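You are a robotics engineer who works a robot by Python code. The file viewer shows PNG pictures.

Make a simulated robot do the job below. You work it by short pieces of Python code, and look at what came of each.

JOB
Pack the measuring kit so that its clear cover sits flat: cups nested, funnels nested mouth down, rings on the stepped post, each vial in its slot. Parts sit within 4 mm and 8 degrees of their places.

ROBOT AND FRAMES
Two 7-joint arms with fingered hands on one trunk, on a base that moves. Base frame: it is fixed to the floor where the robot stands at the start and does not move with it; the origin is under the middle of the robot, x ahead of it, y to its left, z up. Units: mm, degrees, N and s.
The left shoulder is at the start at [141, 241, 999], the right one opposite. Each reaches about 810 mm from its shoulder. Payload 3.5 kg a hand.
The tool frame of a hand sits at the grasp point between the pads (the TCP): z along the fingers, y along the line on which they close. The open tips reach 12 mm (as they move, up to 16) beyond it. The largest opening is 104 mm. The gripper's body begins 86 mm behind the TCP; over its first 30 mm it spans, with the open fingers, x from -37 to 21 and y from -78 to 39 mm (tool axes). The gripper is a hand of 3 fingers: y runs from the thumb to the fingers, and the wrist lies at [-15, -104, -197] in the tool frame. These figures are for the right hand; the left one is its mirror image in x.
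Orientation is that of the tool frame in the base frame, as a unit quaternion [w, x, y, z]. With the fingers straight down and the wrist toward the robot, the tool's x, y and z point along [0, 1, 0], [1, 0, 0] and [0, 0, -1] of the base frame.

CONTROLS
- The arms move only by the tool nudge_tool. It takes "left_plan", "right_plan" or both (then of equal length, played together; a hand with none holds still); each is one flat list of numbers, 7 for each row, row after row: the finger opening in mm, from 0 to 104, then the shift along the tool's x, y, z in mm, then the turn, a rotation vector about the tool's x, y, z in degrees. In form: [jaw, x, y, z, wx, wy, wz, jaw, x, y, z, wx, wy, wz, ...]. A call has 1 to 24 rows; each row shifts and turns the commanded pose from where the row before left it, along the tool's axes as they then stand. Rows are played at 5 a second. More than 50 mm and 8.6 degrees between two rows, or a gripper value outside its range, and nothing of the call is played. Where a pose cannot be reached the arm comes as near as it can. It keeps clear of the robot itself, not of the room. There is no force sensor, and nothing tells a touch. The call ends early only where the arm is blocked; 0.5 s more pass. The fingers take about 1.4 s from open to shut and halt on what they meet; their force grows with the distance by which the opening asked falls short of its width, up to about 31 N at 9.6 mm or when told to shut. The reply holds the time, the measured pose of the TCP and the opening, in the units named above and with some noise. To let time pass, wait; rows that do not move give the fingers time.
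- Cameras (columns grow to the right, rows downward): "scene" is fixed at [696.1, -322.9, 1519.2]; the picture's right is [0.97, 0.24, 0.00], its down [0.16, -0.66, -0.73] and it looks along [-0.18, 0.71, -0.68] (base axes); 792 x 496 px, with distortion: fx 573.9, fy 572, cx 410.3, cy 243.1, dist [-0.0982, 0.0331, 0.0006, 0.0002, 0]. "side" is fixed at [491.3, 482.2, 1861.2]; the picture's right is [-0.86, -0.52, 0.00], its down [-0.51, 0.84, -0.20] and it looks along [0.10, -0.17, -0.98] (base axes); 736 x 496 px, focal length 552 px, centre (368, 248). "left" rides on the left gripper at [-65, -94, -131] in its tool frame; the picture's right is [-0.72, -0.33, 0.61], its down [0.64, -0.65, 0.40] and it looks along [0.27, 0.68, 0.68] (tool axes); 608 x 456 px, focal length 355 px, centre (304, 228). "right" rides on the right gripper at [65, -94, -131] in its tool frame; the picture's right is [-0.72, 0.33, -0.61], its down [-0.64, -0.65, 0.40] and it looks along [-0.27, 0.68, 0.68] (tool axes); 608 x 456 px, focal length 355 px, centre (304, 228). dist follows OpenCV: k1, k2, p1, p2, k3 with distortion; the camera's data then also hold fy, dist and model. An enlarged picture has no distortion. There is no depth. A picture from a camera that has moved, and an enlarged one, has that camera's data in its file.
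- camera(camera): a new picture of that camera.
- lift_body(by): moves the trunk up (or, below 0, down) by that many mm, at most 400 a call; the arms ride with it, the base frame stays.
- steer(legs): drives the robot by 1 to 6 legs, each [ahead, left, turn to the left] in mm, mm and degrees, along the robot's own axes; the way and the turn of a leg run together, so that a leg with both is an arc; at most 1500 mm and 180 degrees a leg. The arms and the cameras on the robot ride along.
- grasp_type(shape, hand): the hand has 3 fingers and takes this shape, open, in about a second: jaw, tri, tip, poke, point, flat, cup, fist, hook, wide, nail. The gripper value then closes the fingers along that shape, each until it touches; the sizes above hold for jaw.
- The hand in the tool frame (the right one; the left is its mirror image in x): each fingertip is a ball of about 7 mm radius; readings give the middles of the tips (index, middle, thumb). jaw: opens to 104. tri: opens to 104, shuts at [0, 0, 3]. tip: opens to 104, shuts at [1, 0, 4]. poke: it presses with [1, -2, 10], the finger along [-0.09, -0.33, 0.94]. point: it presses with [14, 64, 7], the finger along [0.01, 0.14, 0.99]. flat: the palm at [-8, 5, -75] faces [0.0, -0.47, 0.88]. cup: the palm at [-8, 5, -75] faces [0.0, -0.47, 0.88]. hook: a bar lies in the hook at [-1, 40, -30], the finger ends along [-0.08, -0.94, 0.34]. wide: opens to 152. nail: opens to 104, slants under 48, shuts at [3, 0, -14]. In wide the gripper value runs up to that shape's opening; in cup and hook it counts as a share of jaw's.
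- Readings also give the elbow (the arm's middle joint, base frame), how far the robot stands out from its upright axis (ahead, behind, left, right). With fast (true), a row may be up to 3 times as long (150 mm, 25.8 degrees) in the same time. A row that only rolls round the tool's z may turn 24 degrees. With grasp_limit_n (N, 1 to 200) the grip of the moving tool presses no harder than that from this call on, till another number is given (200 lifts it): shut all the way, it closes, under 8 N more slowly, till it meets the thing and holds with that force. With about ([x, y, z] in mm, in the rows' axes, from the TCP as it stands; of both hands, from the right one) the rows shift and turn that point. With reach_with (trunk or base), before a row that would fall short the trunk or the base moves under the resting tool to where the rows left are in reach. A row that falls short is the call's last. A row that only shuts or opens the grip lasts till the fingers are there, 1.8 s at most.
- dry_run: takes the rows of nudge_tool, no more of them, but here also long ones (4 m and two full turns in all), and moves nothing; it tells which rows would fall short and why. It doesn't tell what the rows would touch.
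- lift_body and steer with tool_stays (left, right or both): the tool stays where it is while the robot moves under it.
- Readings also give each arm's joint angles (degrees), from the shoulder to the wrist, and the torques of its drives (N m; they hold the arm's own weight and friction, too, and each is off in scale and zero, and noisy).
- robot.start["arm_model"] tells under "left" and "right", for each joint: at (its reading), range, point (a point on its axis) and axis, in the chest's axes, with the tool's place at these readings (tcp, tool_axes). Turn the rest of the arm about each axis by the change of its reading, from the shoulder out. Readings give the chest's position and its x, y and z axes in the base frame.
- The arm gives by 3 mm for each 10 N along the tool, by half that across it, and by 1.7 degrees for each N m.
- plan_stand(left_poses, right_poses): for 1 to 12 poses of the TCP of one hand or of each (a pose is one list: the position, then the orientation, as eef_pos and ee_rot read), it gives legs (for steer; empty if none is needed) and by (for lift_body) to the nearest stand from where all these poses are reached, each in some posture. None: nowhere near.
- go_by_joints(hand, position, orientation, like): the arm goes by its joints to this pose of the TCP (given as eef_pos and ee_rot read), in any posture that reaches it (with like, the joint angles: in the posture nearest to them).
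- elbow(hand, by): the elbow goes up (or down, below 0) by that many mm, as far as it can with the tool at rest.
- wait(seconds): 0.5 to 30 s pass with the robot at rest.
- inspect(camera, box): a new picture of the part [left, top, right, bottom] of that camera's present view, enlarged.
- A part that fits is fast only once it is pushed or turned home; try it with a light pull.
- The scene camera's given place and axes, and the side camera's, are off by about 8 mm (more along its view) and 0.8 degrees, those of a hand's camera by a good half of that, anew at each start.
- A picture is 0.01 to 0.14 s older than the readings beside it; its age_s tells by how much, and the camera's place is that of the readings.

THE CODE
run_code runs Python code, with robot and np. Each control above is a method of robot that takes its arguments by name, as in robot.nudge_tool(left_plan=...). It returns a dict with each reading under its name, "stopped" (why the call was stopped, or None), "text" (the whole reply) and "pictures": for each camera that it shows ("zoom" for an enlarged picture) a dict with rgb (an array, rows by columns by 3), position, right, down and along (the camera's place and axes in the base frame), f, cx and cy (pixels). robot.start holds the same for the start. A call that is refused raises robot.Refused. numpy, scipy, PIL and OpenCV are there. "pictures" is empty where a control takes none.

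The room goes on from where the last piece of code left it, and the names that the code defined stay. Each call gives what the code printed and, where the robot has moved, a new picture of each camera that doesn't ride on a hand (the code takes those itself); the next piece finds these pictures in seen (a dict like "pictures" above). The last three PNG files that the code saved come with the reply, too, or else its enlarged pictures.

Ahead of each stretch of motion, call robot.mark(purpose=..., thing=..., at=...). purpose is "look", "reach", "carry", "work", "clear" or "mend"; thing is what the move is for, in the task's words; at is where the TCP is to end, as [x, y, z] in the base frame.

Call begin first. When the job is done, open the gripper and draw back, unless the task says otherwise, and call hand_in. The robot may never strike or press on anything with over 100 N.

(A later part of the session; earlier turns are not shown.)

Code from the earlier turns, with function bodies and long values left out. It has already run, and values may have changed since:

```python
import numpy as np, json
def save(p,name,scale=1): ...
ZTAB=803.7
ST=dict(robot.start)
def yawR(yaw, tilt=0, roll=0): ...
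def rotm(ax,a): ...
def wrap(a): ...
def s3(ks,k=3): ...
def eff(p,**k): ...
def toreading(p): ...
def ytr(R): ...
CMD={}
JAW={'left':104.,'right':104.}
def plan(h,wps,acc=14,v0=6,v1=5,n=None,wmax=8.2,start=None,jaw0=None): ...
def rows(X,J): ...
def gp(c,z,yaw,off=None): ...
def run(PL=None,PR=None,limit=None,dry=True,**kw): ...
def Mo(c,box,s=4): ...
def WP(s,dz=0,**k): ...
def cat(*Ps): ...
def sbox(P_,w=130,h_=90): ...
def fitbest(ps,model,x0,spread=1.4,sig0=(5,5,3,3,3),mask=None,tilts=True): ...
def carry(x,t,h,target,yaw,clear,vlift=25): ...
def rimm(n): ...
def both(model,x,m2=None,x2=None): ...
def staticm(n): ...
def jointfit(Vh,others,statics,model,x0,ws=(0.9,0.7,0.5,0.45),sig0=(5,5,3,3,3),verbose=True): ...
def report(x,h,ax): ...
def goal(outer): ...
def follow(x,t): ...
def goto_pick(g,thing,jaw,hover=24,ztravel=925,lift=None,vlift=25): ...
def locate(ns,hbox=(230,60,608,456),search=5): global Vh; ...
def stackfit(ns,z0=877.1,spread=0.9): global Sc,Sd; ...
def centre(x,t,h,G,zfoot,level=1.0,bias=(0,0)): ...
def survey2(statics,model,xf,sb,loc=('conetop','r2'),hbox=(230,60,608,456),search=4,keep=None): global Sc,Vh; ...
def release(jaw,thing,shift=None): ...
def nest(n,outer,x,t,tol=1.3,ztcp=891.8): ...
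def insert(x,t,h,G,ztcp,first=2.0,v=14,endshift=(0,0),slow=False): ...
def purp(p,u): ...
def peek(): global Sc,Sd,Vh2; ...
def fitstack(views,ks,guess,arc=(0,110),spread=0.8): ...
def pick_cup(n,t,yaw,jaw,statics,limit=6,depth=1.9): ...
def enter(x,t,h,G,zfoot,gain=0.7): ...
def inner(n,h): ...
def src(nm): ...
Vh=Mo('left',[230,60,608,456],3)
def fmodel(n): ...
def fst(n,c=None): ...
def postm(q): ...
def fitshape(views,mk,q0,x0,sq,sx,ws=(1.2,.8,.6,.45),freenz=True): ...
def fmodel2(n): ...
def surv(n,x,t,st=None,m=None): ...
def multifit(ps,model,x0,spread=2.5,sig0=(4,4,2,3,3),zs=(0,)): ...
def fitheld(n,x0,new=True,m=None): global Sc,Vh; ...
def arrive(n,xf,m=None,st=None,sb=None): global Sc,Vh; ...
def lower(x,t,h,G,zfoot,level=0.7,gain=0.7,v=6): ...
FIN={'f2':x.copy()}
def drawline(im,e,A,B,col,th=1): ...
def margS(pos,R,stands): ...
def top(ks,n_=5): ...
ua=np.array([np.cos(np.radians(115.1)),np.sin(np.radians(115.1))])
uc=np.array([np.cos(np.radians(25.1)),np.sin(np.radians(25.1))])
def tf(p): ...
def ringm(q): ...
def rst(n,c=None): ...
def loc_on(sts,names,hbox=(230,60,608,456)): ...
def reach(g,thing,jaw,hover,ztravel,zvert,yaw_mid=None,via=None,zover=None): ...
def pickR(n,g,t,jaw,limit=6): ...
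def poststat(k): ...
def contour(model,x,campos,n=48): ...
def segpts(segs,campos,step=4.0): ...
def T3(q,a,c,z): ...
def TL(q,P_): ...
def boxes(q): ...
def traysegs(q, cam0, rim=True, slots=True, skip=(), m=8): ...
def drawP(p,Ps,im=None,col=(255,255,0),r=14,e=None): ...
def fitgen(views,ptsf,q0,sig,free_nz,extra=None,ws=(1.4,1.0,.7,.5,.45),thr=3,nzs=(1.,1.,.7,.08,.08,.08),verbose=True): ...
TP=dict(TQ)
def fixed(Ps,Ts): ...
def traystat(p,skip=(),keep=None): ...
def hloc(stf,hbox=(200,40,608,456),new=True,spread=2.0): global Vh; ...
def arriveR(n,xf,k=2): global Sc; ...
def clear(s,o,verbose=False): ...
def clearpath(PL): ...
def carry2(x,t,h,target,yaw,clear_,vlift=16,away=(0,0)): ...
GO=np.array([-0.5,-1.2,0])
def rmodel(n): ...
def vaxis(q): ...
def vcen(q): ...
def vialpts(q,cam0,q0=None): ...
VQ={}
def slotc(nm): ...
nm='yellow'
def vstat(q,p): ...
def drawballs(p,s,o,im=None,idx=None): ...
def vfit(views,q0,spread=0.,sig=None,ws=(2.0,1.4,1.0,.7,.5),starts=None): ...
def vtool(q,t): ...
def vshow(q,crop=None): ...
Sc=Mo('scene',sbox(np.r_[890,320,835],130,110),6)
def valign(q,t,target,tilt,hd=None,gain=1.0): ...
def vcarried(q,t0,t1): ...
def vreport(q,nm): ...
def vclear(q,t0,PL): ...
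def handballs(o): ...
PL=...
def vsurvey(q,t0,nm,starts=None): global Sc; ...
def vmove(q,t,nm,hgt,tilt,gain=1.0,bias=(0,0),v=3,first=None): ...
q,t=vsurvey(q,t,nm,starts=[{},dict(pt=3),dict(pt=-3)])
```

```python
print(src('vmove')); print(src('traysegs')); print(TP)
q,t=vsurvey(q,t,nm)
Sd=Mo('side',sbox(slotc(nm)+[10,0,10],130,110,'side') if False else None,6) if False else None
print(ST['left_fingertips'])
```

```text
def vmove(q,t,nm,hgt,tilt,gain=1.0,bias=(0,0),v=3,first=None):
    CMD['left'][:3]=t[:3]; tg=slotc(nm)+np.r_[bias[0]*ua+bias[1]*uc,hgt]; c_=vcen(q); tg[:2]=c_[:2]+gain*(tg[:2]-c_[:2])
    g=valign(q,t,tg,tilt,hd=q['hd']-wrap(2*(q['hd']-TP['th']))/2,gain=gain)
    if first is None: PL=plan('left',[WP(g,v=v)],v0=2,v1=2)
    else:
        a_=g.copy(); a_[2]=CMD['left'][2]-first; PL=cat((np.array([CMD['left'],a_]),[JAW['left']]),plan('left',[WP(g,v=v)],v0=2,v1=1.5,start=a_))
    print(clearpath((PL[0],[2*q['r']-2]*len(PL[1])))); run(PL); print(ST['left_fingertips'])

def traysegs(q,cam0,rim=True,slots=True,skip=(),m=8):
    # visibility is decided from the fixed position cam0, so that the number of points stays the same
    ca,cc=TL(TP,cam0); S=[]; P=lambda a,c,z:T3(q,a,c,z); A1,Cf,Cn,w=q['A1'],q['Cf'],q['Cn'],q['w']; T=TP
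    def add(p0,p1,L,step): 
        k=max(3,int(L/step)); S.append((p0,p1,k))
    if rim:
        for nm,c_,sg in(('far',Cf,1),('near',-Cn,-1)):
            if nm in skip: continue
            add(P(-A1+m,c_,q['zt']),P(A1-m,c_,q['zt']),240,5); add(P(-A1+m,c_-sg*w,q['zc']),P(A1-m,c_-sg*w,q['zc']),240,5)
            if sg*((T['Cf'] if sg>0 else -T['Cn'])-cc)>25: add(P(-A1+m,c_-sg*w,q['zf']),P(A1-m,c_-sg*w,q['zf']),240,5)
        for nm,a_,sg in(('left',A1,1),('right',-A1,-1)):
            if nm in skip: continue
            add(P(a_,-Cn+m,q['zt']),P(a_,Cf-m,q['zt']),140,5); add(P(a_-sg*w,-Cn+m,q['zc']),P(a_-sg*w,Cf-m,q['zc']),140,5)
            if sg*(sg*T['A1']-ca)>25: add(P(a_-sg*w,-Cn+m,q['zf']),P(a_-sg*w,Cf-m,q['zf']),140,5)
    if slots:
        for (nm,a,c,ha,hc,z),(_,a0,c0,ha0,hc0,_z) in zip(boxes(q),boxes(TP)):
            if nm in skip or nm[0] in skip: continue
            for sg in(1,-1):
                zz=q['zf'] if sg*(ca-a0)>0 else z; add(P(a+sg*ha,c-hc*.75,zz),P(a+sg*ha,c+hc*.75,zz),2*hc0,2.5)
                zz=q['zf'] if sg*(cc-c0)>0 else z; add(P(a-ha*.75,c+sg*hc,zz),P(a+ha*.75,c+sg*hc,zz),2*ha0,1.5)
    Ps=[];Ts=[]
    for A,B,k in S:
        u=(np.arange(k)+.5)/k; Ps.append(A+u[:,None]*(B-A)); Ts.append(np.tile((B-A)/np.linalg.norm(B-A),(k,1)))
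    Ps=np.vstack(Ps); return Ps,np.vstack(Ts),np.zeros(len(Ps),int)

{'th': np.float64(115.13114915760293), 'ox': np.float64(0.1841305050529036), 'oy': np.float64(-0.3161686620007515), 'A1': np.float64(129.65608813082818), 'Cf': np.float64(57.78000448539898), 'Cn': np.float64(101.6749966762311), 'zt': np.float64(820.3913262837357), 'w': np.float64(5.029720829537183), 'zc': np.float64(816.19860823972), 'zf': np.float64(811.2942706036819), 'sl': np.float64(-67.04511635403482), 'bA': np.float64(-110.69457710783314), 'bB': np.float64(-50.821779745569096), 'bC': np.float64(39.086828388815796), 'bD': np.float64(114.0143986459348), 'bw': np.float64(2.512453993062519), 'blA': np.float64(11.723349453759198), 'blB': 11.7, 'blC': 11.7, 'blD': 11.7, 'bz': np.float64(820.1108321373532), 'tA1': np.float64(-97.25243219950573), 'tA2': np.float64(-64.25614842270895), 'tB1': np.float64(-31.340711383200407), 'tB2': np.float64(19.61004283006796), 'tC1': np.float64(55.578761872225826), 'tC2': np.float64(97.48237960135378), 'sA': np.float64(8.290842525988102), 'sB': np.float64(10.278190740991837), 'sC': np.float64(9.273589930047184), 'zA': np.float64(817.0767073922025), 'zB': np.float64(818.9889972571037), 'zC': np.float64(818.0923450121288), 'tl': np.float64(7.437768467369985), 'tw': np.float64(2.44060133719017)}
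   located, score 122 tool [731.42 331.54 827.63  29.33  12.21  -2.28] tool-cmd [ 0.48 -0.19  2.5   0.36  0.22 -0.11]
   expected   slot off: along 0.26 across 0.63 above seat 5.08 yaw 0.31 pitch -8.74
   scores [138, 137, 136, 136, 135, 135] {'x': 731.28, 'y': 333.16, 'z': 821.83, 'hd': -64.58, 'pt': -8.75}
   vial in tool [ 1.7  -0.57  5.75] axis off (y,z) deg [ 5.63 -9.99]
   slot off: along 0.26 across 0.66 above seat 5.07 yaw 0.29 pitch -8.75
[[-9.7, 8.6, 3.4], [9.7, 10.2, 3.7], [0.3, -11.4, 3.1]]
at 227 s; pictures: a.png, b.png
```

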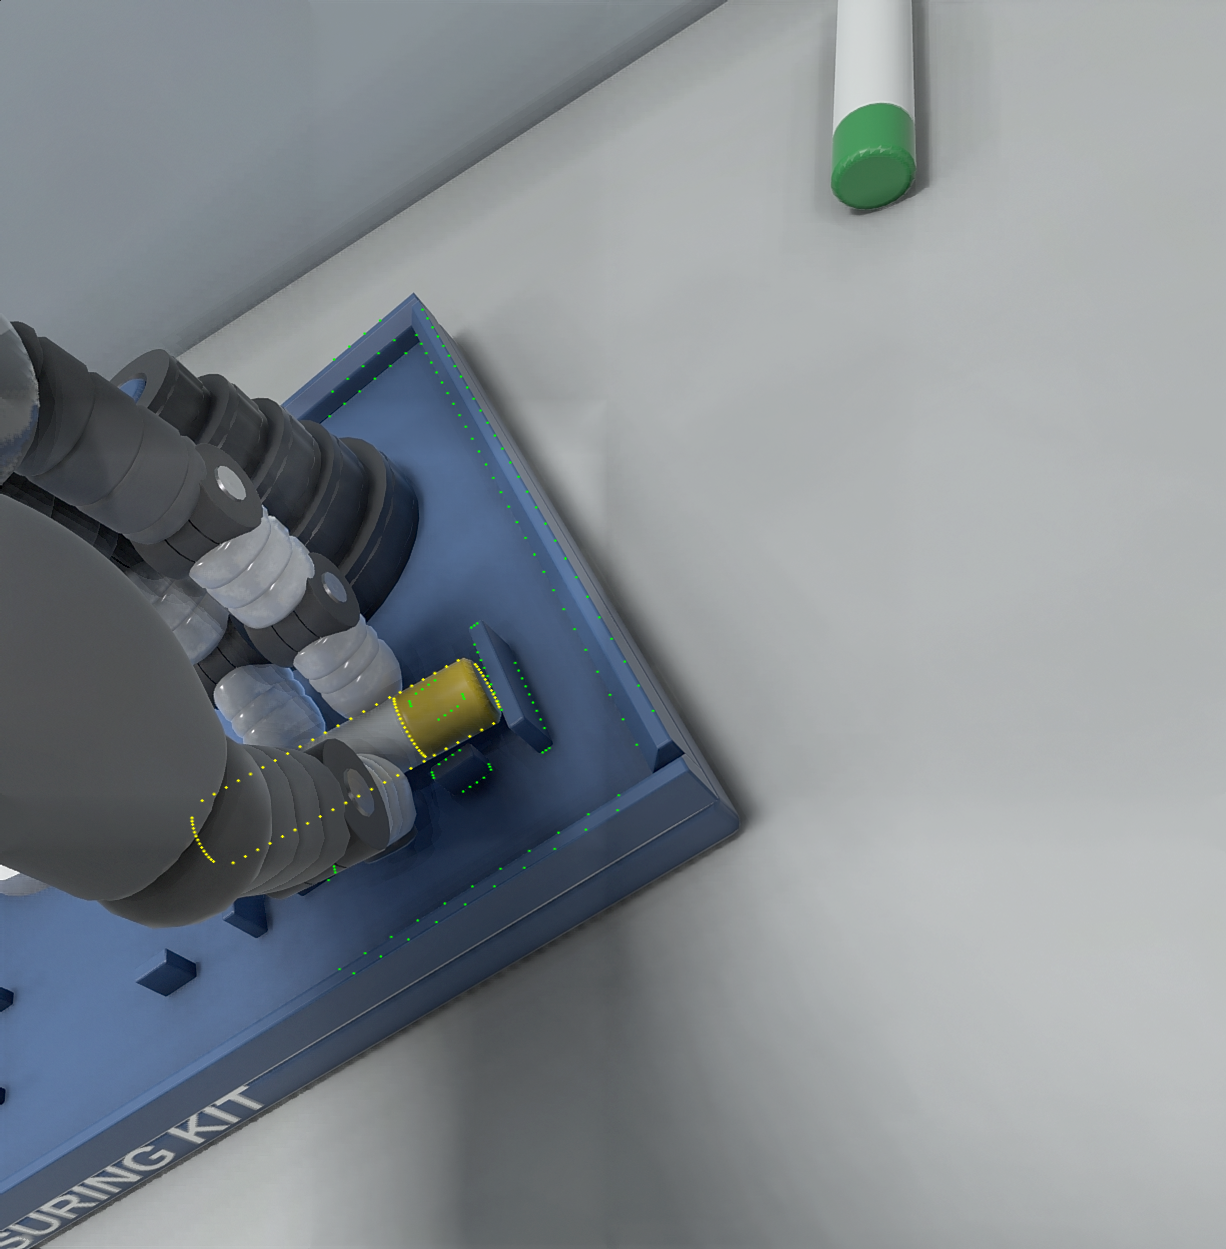

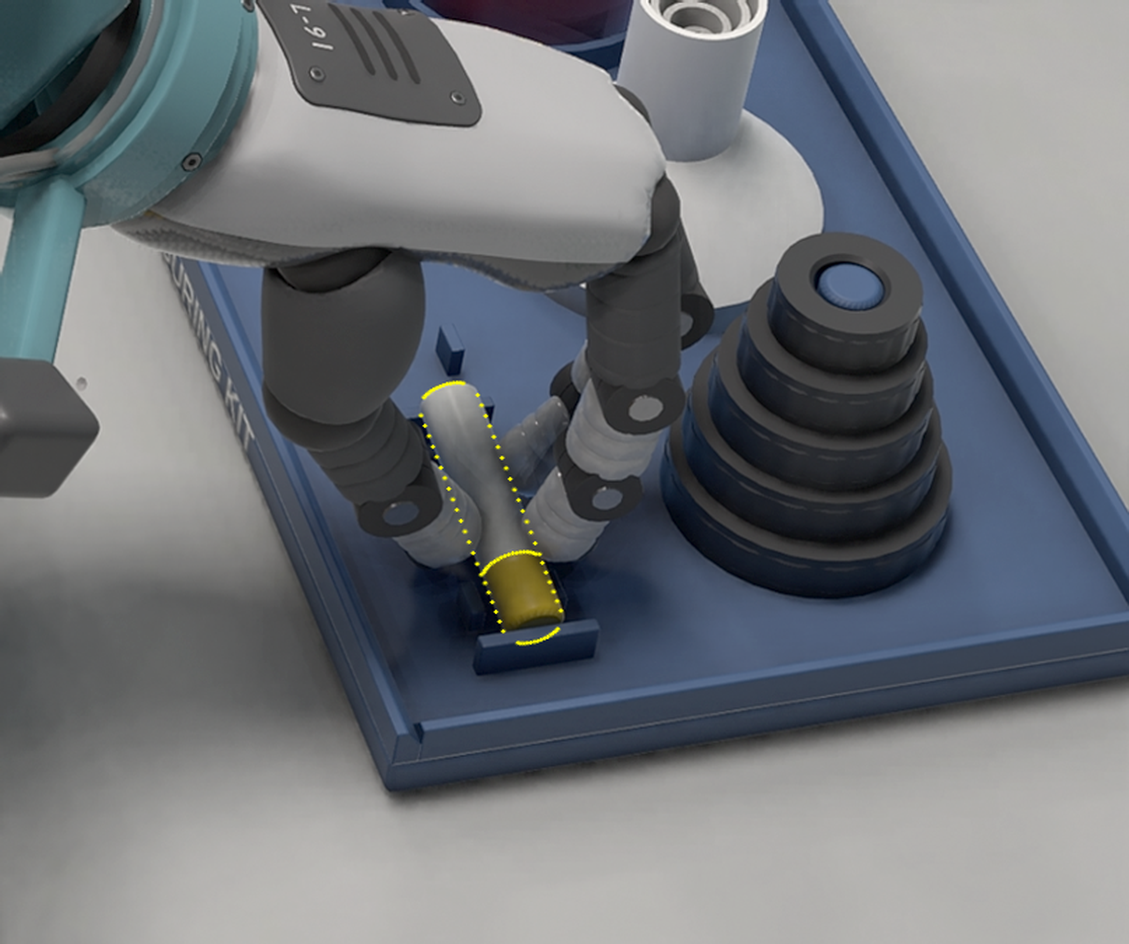

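```python
robot.mark(purpose='mend',thing='yellow vial',at=list(toreading(t[:3]+[0,0,-2.5])))
c0=CMD['left'].copy()
s1=c0.copy(); s1[:3]=t[:3]+[0,0,0.3]
s2=s1.copy(); s2[:3]+=-1.35*ua-0.5*uc
ax=vaxis(q); piv=vcen(q)+ax*q['L']/2; piv[2]-=q['r']; piv+=s2[:3]-t[:3]
side=np.cross(ax,[0,0,1]); side/=np.linalg.norm(side)
def rotabout(s,piv,axis,deg):
    D=rotm(axis,np.radians(deg)); a=ytr(D@yawR(*s[3:])); a[0]=s[3]+wrap(a[0]-s[3]); return np.r_[piv+D@(s[:3]-piv),a]
s3=rotabout(s2,piv,side,2.2); s4=rotabout(s2,piv,side,4.4)
for s in(s1,s2,s3,s4):
    print(s,end=''); vreport(vcarried(q,np.r_[t[:3],c0[3:]],s),nm)
PL=(np.array([c0,s1,s2,s2,s3,s4]),[0]*5)
print(clearpath((PL[0],[10]*5)))
```

```text
Traceback (most recent call last):
  File "code151", line 4, in <module>
    s2=s1.copy(); s2[:3]+=-1.35*ua-0.5*uc
                  ^^^^^^^^^^^^^^^^^^^^^^^
ValueError: operands could not be broadcast together with shapes (3,) (2,) (3,)
at 227 s; pictures: none, as the robot has not moved
```

```python
s2=s1.copy(); s2[:2]+=-1.35*ua-0.5*uc
ax=vaxis(q); piv=vcen(q)+ax*q['L']/2; piv[2]-=q['r']; piv+=s2[:3]-t[:3]
side=np.cross(ax,[0,0,1]); side/=np.linalg.norm(side)
def rotabout(s,piv,axis,deg):
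    D=rotm(axis,np.radians(deg)); a=ytr(D@yawR(*s[3:])); a[0]=s[3]+wrap(a[0]-s[3]); return np.r_[piv+D@(s[:3]-piv),a]
s3=rotabout(s2,piv,side,2.2); s4=rotabout(s2,piv,side,4.4)
for s in(s1,s2,s3,s4):
    print(s,end=''); vreport(vcarried(q,np.r_[t[:3],c0[3:]],s),nm)
PL=(np.array([c0,s1,s2,s2,s3,s4]),[0]*5)
print(clearpath((PL[0],[10]*5)))
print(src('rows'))
```

```text
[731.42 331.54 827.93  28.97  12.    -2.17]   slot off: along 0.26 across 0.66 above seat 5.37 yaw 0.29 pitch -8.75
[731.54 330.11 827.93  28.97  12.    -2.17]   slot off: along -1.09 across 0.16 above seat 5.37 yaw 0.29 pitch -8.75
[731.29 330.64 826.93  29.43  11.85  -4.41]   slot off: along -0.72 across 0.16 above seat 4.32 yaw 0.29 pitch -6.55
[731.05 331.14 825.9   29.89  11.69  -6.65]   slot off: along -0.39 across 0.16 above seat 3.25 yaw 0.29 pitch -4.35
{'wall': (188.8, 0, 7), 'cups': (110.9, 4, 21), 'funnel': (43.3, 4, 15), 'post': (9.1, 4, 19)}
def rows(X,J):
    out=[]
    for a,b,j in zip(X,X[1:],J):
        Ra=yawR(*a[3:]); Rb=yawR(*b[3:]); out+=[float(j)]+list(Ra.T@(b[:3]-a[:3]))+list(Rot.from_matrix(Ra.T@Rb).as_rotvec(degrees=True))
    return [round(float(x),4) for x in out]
at 227 s; pictures: none, as the robot has not moved
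```

```python
X=PL[0].copy(); X[1:,:2]+=0.5*(c0[:2]-t[:2])-0.1*ua
run((X,[0]*5)); print(ST['left_fingertips'])
q,t=vsurvey(q,t,nm)
```

```text
left t 228.5 cmd [730.85 331.15 825.9   29.89  11.69  -6.65] meas-cmd [ 0.91  2.2  -0.8  -0.08 -0.22  0.12] w 6.8 
   q [86.1, 66.4, -64.1, 134.8, 36.4, -99.0, 94.0] elbow [472.3, 544.4, 951.3] chest z 1003.9
[[-9.7, 8.6, 3.4], [9.7, 10.2, 3.7], [0.3, -11.4, 3.1]]
   located, score 122 tool [731.71 332.1  824.96  29.64  11.78  -6.37] tool-cmd [ 0.86  0.95 -0.95 -0.25  0.09  0.28]
   expected   slot off: along 0.23 across 1.16 above seat 2.31 yaw -0.27 pitch -4.73
   scores [136, 134, 132, 132, 131, 127] {'x': 731.4, 'y': 332.93, 'z': 819.07, 'hd': -64.54, 'pt': -1.98}
   vial in tool [ 1.51 -1.07  5.66] axis off (y,z) deg [ 4.5  -7.44]
   slot off: along 0.01 across 0.67 above seat 2.31 yaw 0.33 pitch -1.98
at 229 s; pictures: scene, side, a.png, b.png
```

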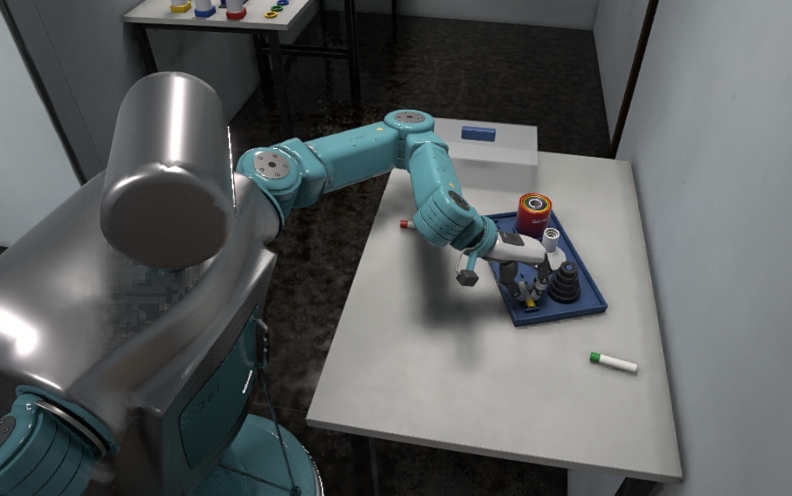

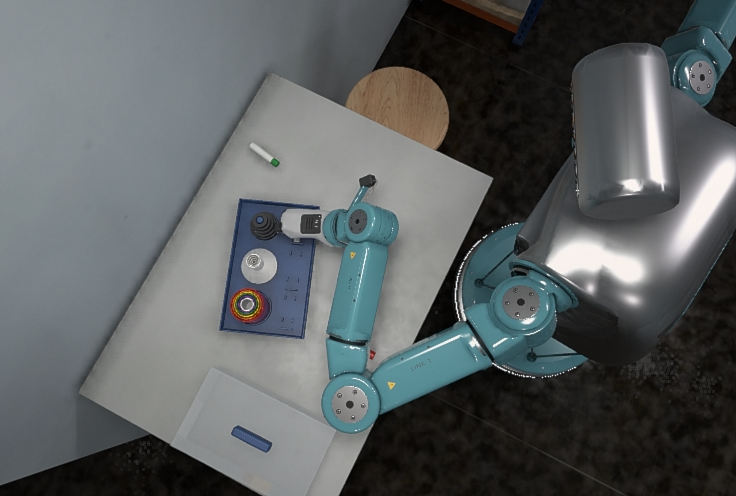

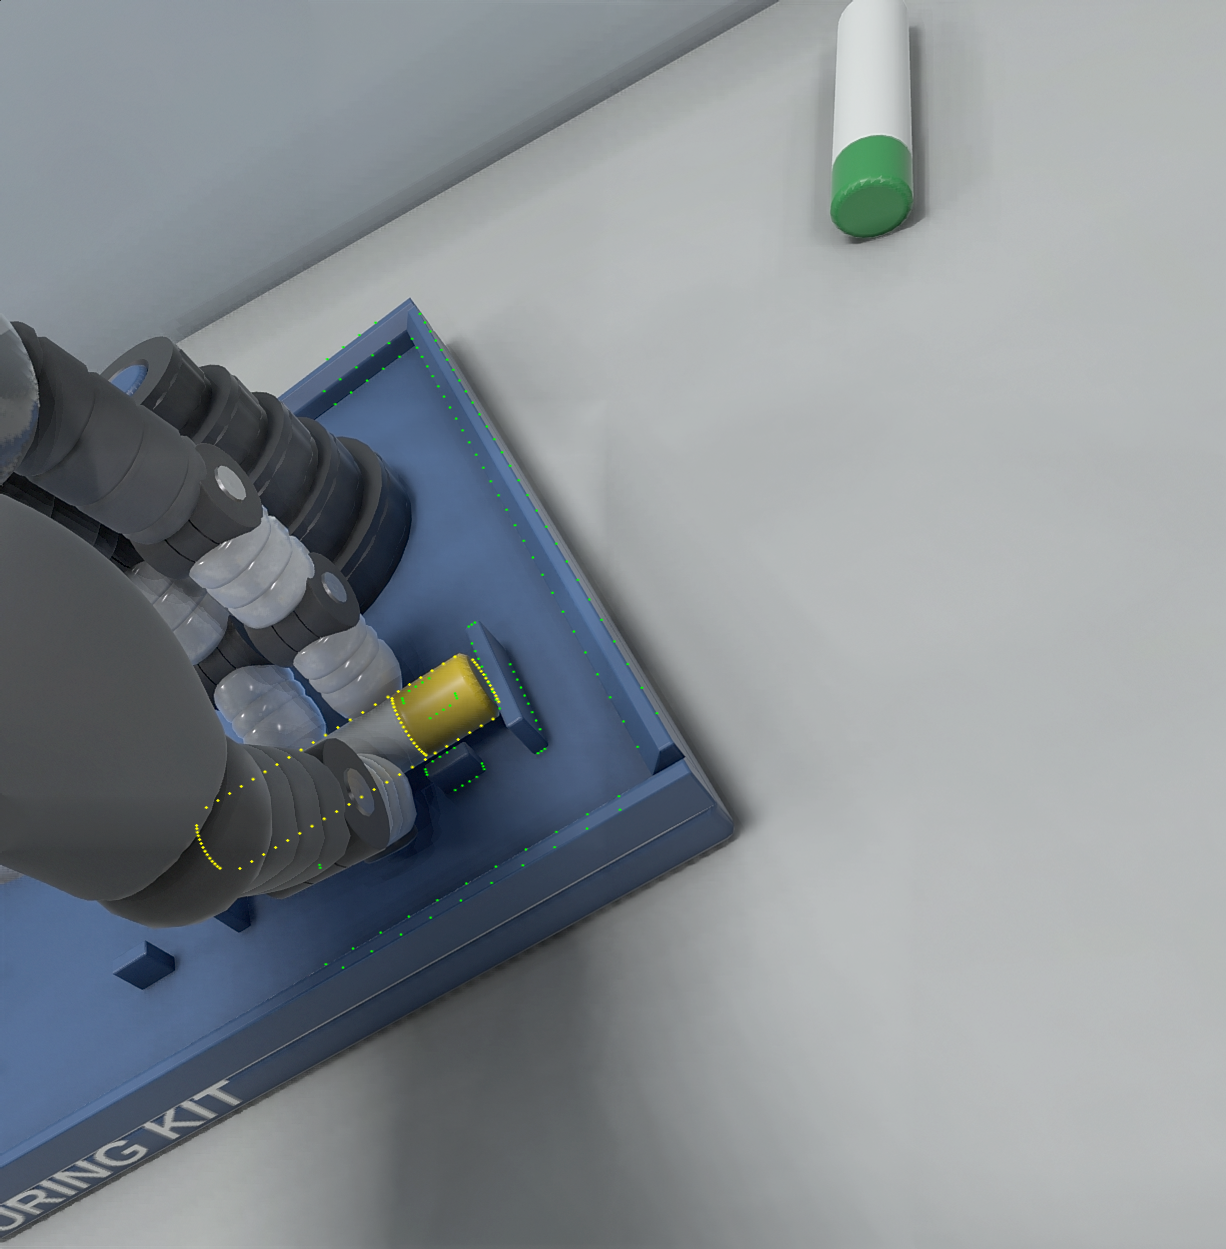

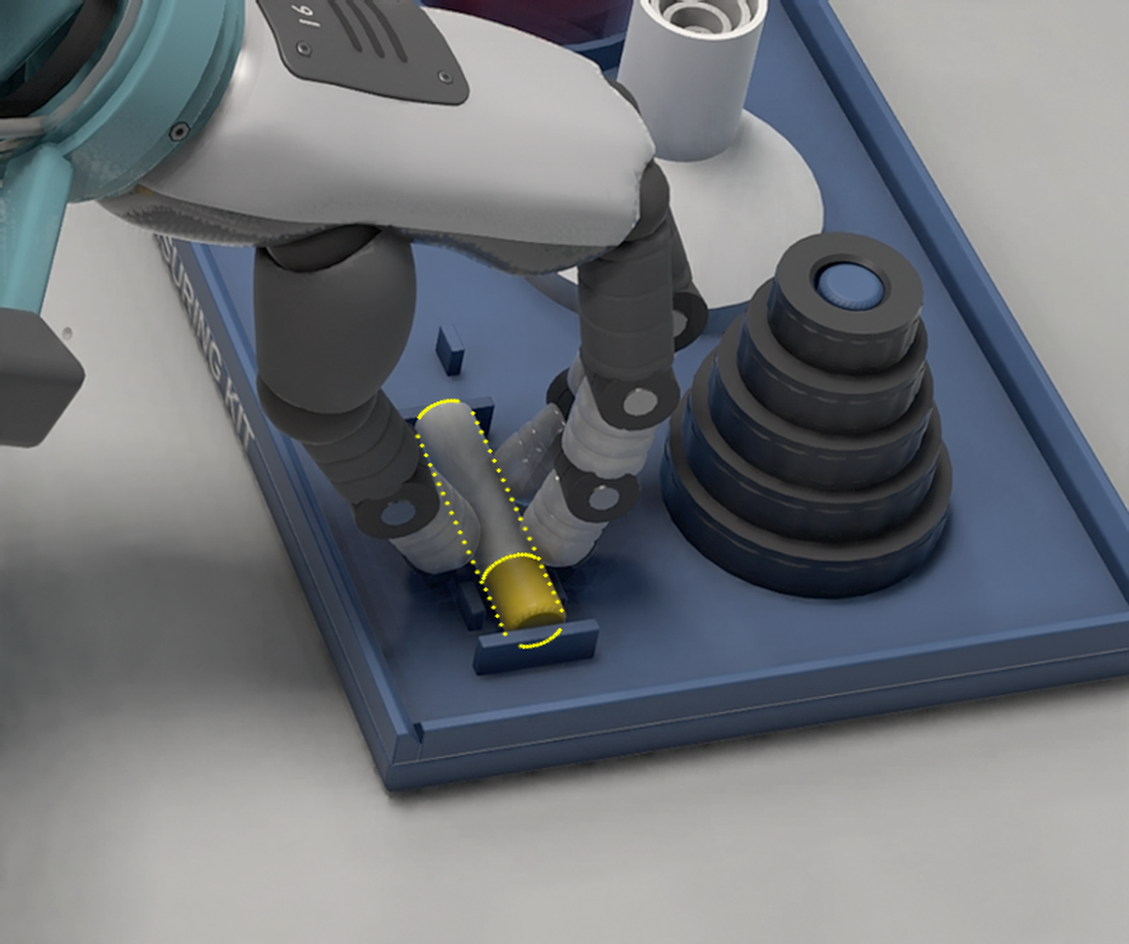

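```python
print(clearpath((np.array([CMD['left']]*2),[18])))
release(18,'yellow vial'); print(ST['left_fingertips'])
q0=dict(q); q0['z']-=2.3; q0['pt']=0
q,t=vsurvey(q0,t,nm)
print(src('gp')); print(GO); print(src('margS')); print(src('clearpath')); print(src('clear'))
```

```text
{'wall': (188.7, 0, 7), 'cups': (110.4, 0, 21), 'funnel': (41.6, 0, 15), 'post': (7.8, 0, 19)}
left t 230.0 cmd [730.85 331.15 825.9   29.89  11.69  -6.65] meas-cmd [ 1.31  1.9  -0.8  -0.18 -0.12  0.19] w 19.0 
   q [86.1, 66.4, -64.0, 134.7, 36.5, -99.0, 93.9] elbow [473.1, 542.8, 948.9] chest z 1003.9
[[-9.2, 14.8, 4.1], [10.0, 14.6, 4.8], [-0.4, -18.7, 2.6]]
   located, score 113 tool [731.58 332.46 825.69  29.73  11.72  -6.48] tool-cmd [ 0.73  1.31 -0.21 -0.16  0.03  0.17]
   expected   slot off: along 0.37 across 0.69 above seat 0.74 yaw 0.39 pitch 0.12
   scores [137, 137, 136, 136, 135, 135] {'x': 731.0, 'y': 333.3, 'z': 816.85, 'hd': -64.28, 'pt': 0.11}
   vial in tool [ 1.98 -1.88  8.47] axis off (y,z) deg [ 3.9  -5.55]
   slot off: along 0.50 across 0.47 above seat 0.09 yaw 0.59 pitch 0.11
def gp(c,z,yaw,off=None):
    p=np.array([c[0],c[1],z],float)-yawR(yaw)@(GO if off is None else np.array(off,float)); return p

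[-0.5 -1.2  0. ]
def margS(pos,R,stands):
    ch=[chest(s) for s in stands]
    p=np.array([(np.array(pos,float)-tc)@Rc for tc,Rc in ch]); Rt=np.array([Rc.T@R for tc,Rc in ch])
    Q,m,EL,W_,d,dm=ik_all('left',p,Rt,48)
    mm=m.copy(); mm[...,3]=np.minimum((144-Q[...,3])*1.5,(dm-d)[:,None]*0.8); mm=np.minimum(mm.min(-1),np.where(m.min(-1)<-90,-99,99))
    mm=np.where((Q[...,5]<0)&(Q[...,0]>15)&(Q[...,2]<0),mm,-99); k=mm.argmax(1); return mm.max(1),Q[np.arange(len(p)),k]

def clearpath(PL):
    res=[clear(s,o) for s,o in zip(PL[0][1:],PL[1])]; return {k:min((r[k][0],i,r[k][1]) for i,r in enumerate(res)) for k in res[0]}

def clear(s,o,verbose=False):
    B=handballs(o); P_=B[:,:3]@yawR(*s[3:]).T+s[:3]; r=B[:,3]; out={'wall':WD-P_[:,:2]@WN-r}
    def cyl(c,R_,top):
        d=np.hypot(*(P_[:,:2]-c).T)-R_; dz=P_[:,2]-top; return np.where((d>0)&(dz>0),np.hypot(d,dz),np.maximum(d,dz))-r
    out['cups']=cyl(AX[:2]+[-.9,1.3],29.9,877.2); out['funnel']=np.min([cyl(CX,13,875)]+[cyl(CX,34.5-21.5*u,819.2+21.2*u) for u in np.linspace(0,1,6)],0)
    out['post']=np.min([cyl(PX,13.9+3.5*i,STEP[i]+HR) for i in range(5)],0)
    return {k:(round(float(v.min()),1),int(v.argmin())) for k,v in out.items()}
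at 230 s; pictures: scene, side, a.png, b.png
```

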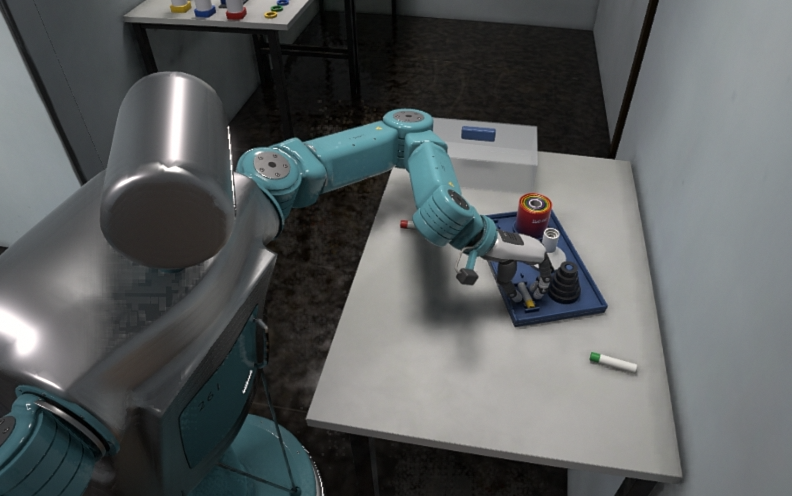

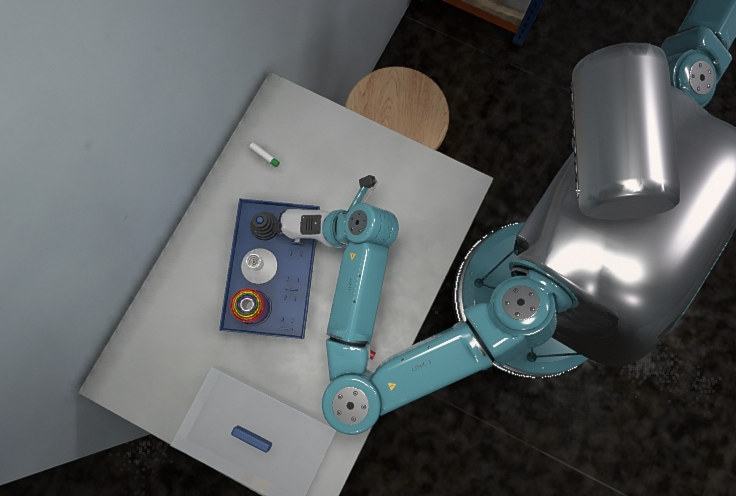

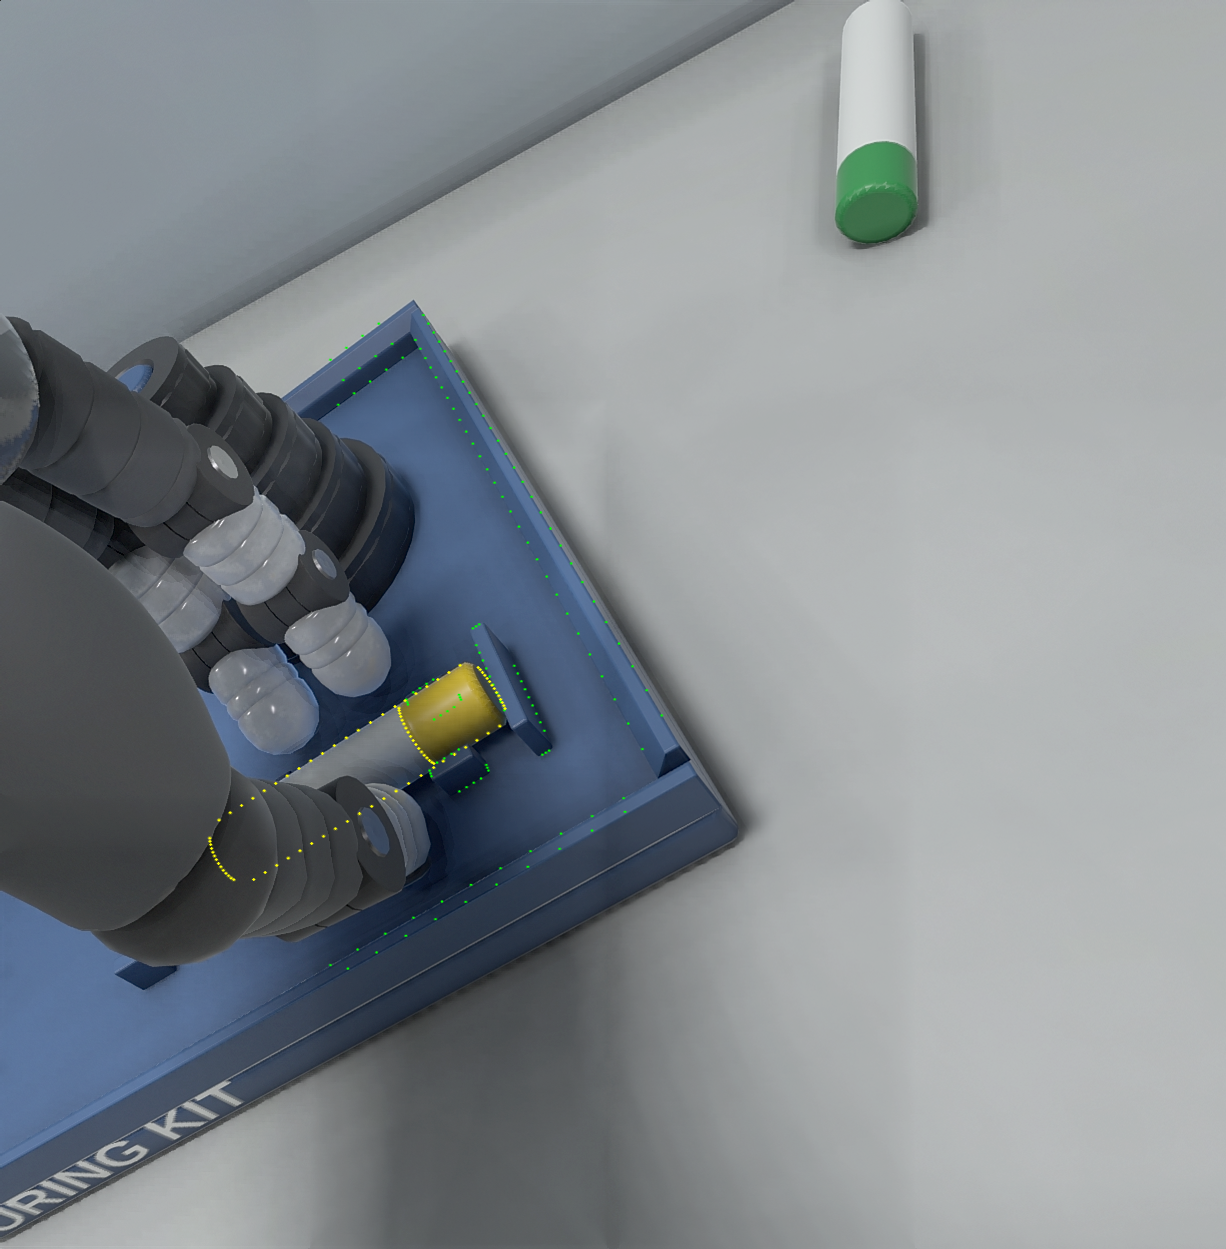

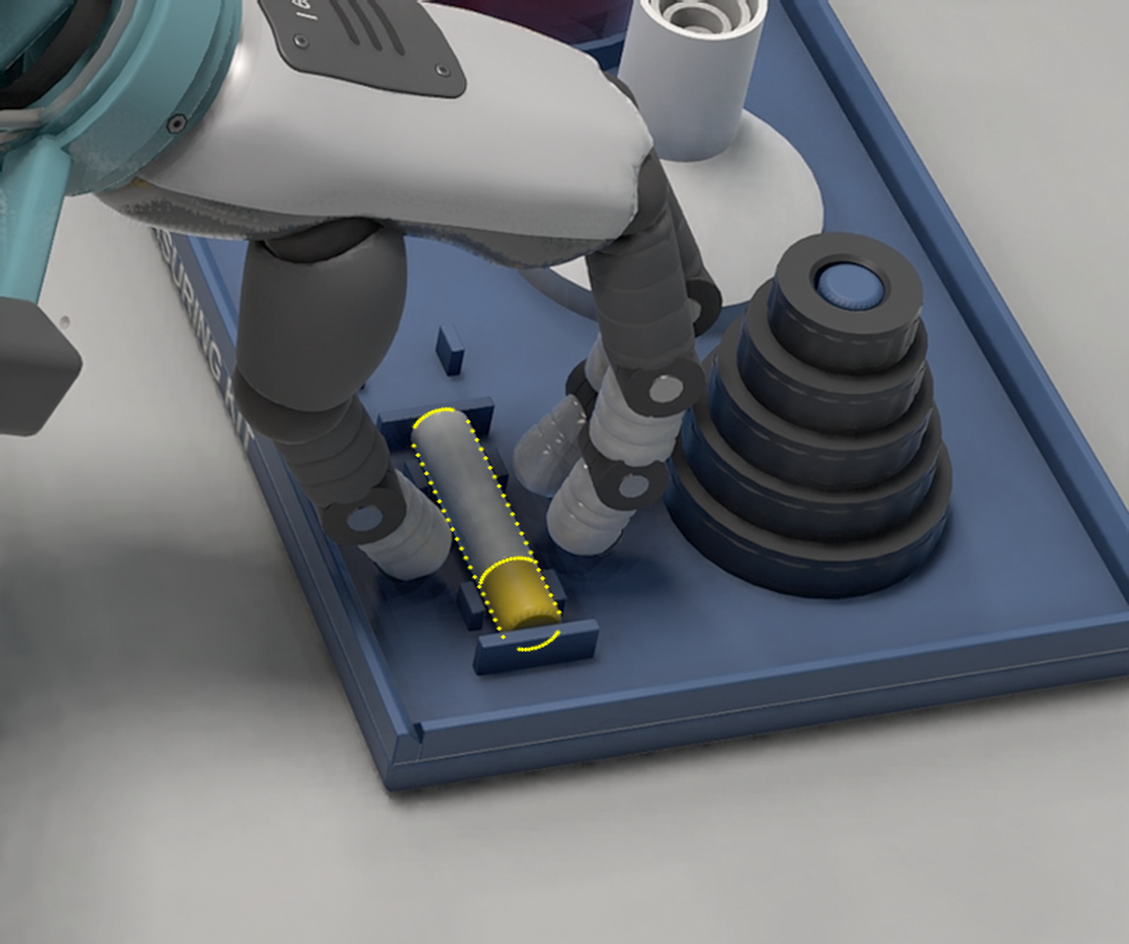

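```python
FIN['yellow']=dict(q)
nm='green'
Sc=Mo('scene',sbox(vcen(VQ[nm]),110,80),6); Sd=Mo('side',[230,115,300,190],6)
qg=vfit([Sc,Sd],VQ[nm],starts=[{}]); print(VQ[nm])
qg2=vfit([Vh,Sc,Sd],VQ[nm],starts=[{}])
vshow(qg2)
g=np.r_[gp(vcen(qg),ZTAB+11.7,qg['hd']-90,off=[0,-0.6,0]),qg['hd']-90,0,0]; print(g)
CMD['left'][:3]=t[:3]; c=CMD['left'].copy()
up=c.copy(); up[2]=868; up[:2]+=-6*uc
ov=g.copy(); ov[2]=868
mid=(up+ov)/2; mid[:2]+=[-18,-22]; mid[2]=875
wps=[WP(up,v=20,r=22),WP(mid,v=40,r=60),WP(ov,jaw=32,v=40,r=25),WP(g,20,v=14)]
PL=plan('left',wps,v0=4,v1=4); print(len(PL[1]),clearpath(PL)); print(np.round(PL[0],1))
stand=tuple(ST['robot x, y, heading'])
print([round(float(margS(s[:3],yawR(*s[3:]),[stand])[0][0])) for s in list(PL[0])+[g]])
print(robot.dry_run(left_plan=rows(*PL))['text'])
```

```text
scores [169] {'x': 875.44, 'y': 236.95, 'z': 808.1, 'hd': 173.12, 'pt': 0.19}
{'x': np.float64(875.4920439746602), 'y': np.float64(236.98302983888556), 'z': np.float64(808.0427699594153), 'hd': np.float64(173.10587664646684), 'pt': np.float64(-0.047938607574750554), 'L': np.float64(69.84169459620215), 'r': np.float64(6.971460400184255), 'rc': np.float64(6.847648827866353), 'Lc': np.float64(14.130826525539453)}
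   scores [236] {'x': 875.47, 'y': 237.0, 'z': 808.04, 'hd': 173.12, 'pt': -0.12}
[875.51 237.55 813.47  83.12   0.     0.  ]
11 {'wall': (21.4, 9, 43), 'cups': (110.0, 0, 21), 'funnel': (45.3, 0, 15), 'post': (10.8, 0, 19)}
[[731.6 332.5 825.7  29.9  11.7  -6.6]
 [730.3 331.9 835.3  29.9  11.7  -6.6]
 [728.6 329.7 855.6  30.3  11.6  -6.6]
 [739.7 313.6 869.7  36.3  10.3  -5.9]
 [756.4 293.6 871.7  44.1   8.6  -4.9]
 [774.8 276.  873.   51.9   6.9  -3.9]
 [796.4 262.1 873.2  59.7   5.2  -2.9]
 [821.1 252.  872.1  67.5   3.4  -2. ]
 [848.1 244.7 870.1  75.3   1.7  -1. ]
 [870.3 238.9 861.2  81.6   0.3  -0.2]
 [875.5 237.5 843.3  83.1   0.   -0. ]
 [875.5 237.5 833.5  83.1   0.    0. ]]
[14, 14, 14, 22, 23, 20, 20, 19, 17, 17, 17, 18, 19]
every row is in reach
left fingertips at the last pose, as now bent (base frame): [[886.0, 250.0, 828.0], [868.0, 252.0, 828.0], [873.0, 218.0, 830.0]]
at 230 s; pictures: scene, side, a.png, b.png
```

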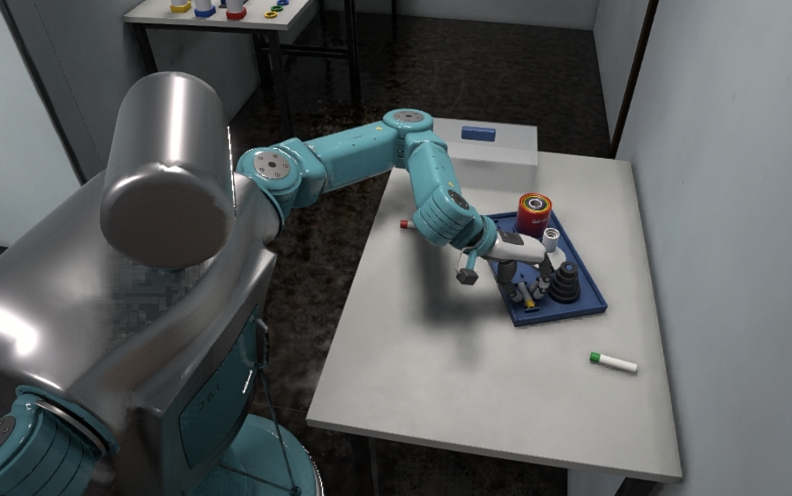

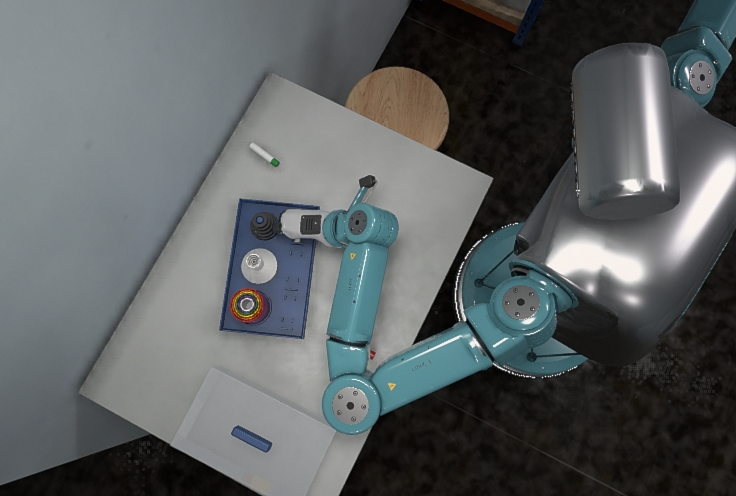

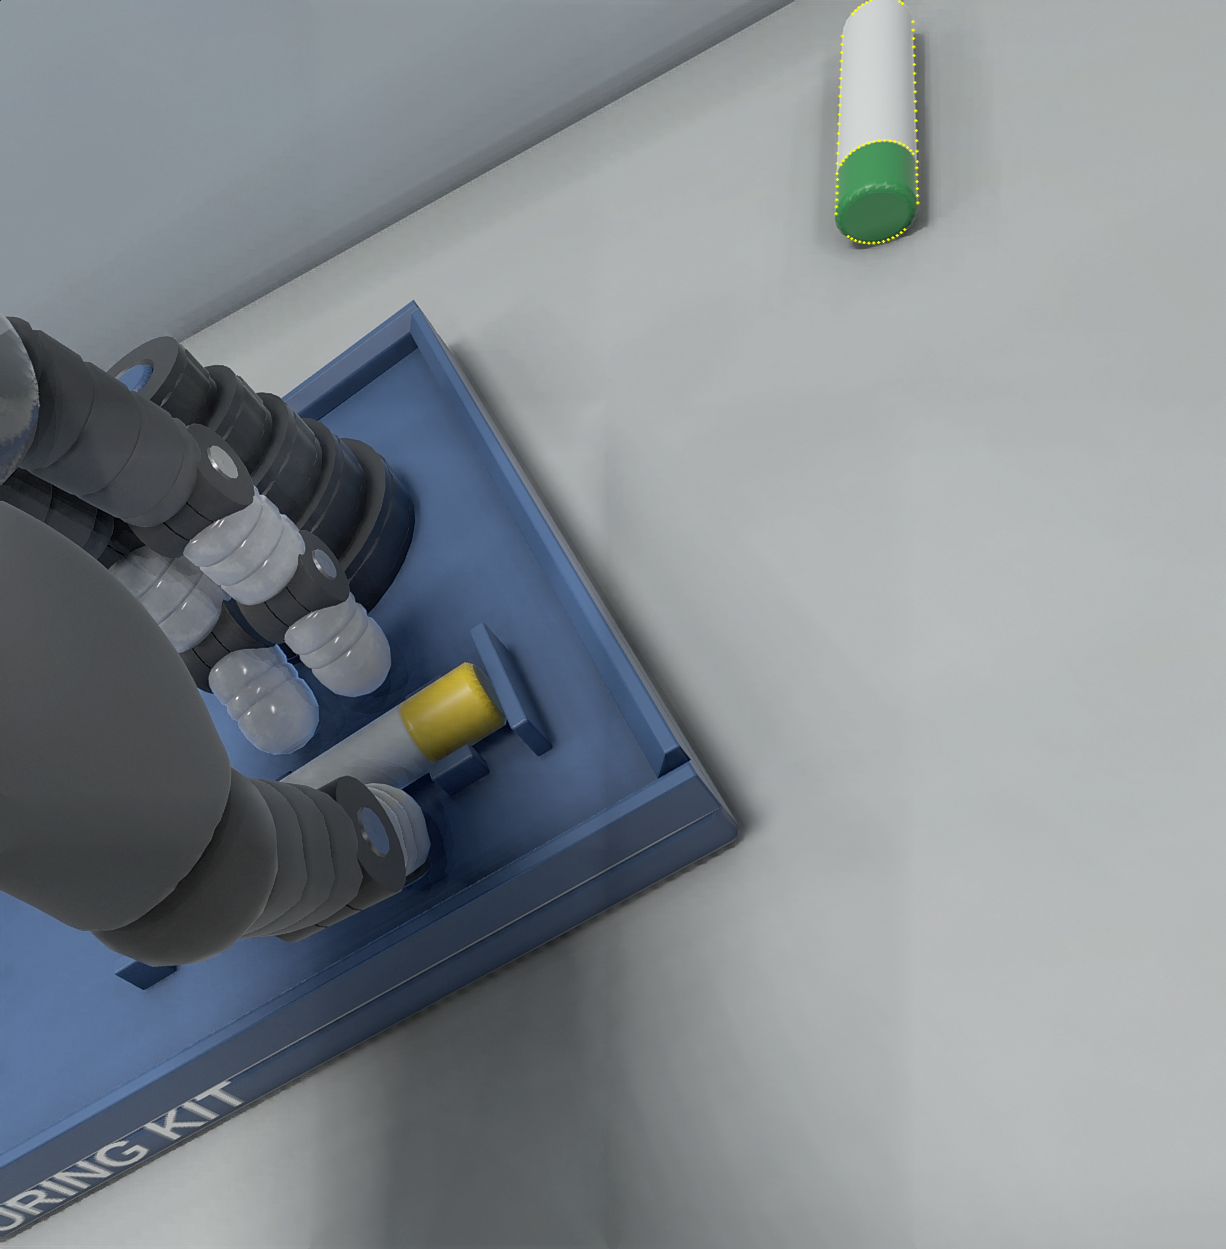

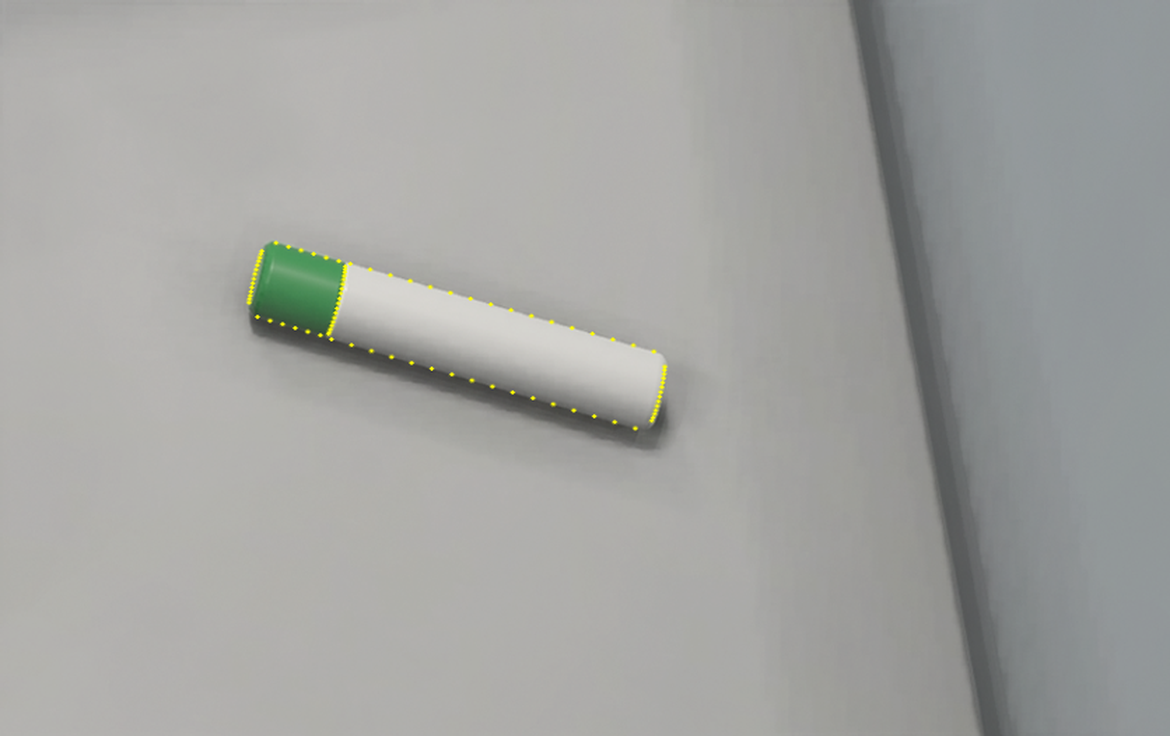

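```python
VQ['green']=qg2
robot.mark(purpose='reach',thing='green vial',at=list(toreading(g[:3])))
run(PL); print(ST['left_fingertips'])
t,st=hloc(lambda p:[vstat(VQ['green'],p),traystat(p,keep=lambda P_,u:u[:,0]>-1e9)],hbox=(0,0,608,456))
im=Vh['rgb'].copy() if 'rgb' in Vh else None
im=drawP(Vh,np.vstack([s[0](0,0)[0] for s in st])); save(im,'a.png',0.7)
```

```text
left t 232.6 cmd [875.51 237.55 833.47  83.12   0.     0.  ] meas-cmd [ 1.64  0.78 -0.47  0.21  0.22  0.13] w 31.5 
   q [119.6, 9.0, -107.1, 44.3, 75.6, -105.4, 118.3] elbow [614.4, 284.5, 1039.8] chest z 1004.2
[[-8.6, 21.9, 4.7], [8.7, 22.8, 3.8], [0.0, -24.2, 3.3]]
   located, score 277 tool [875.01 238.49 832.27  83.39   0.4    0.21] tool-cmd [-0.51  0.94 -1.2   0.26  0.4   0.21]
at 233 s; pictures: scene, side, a.png
```

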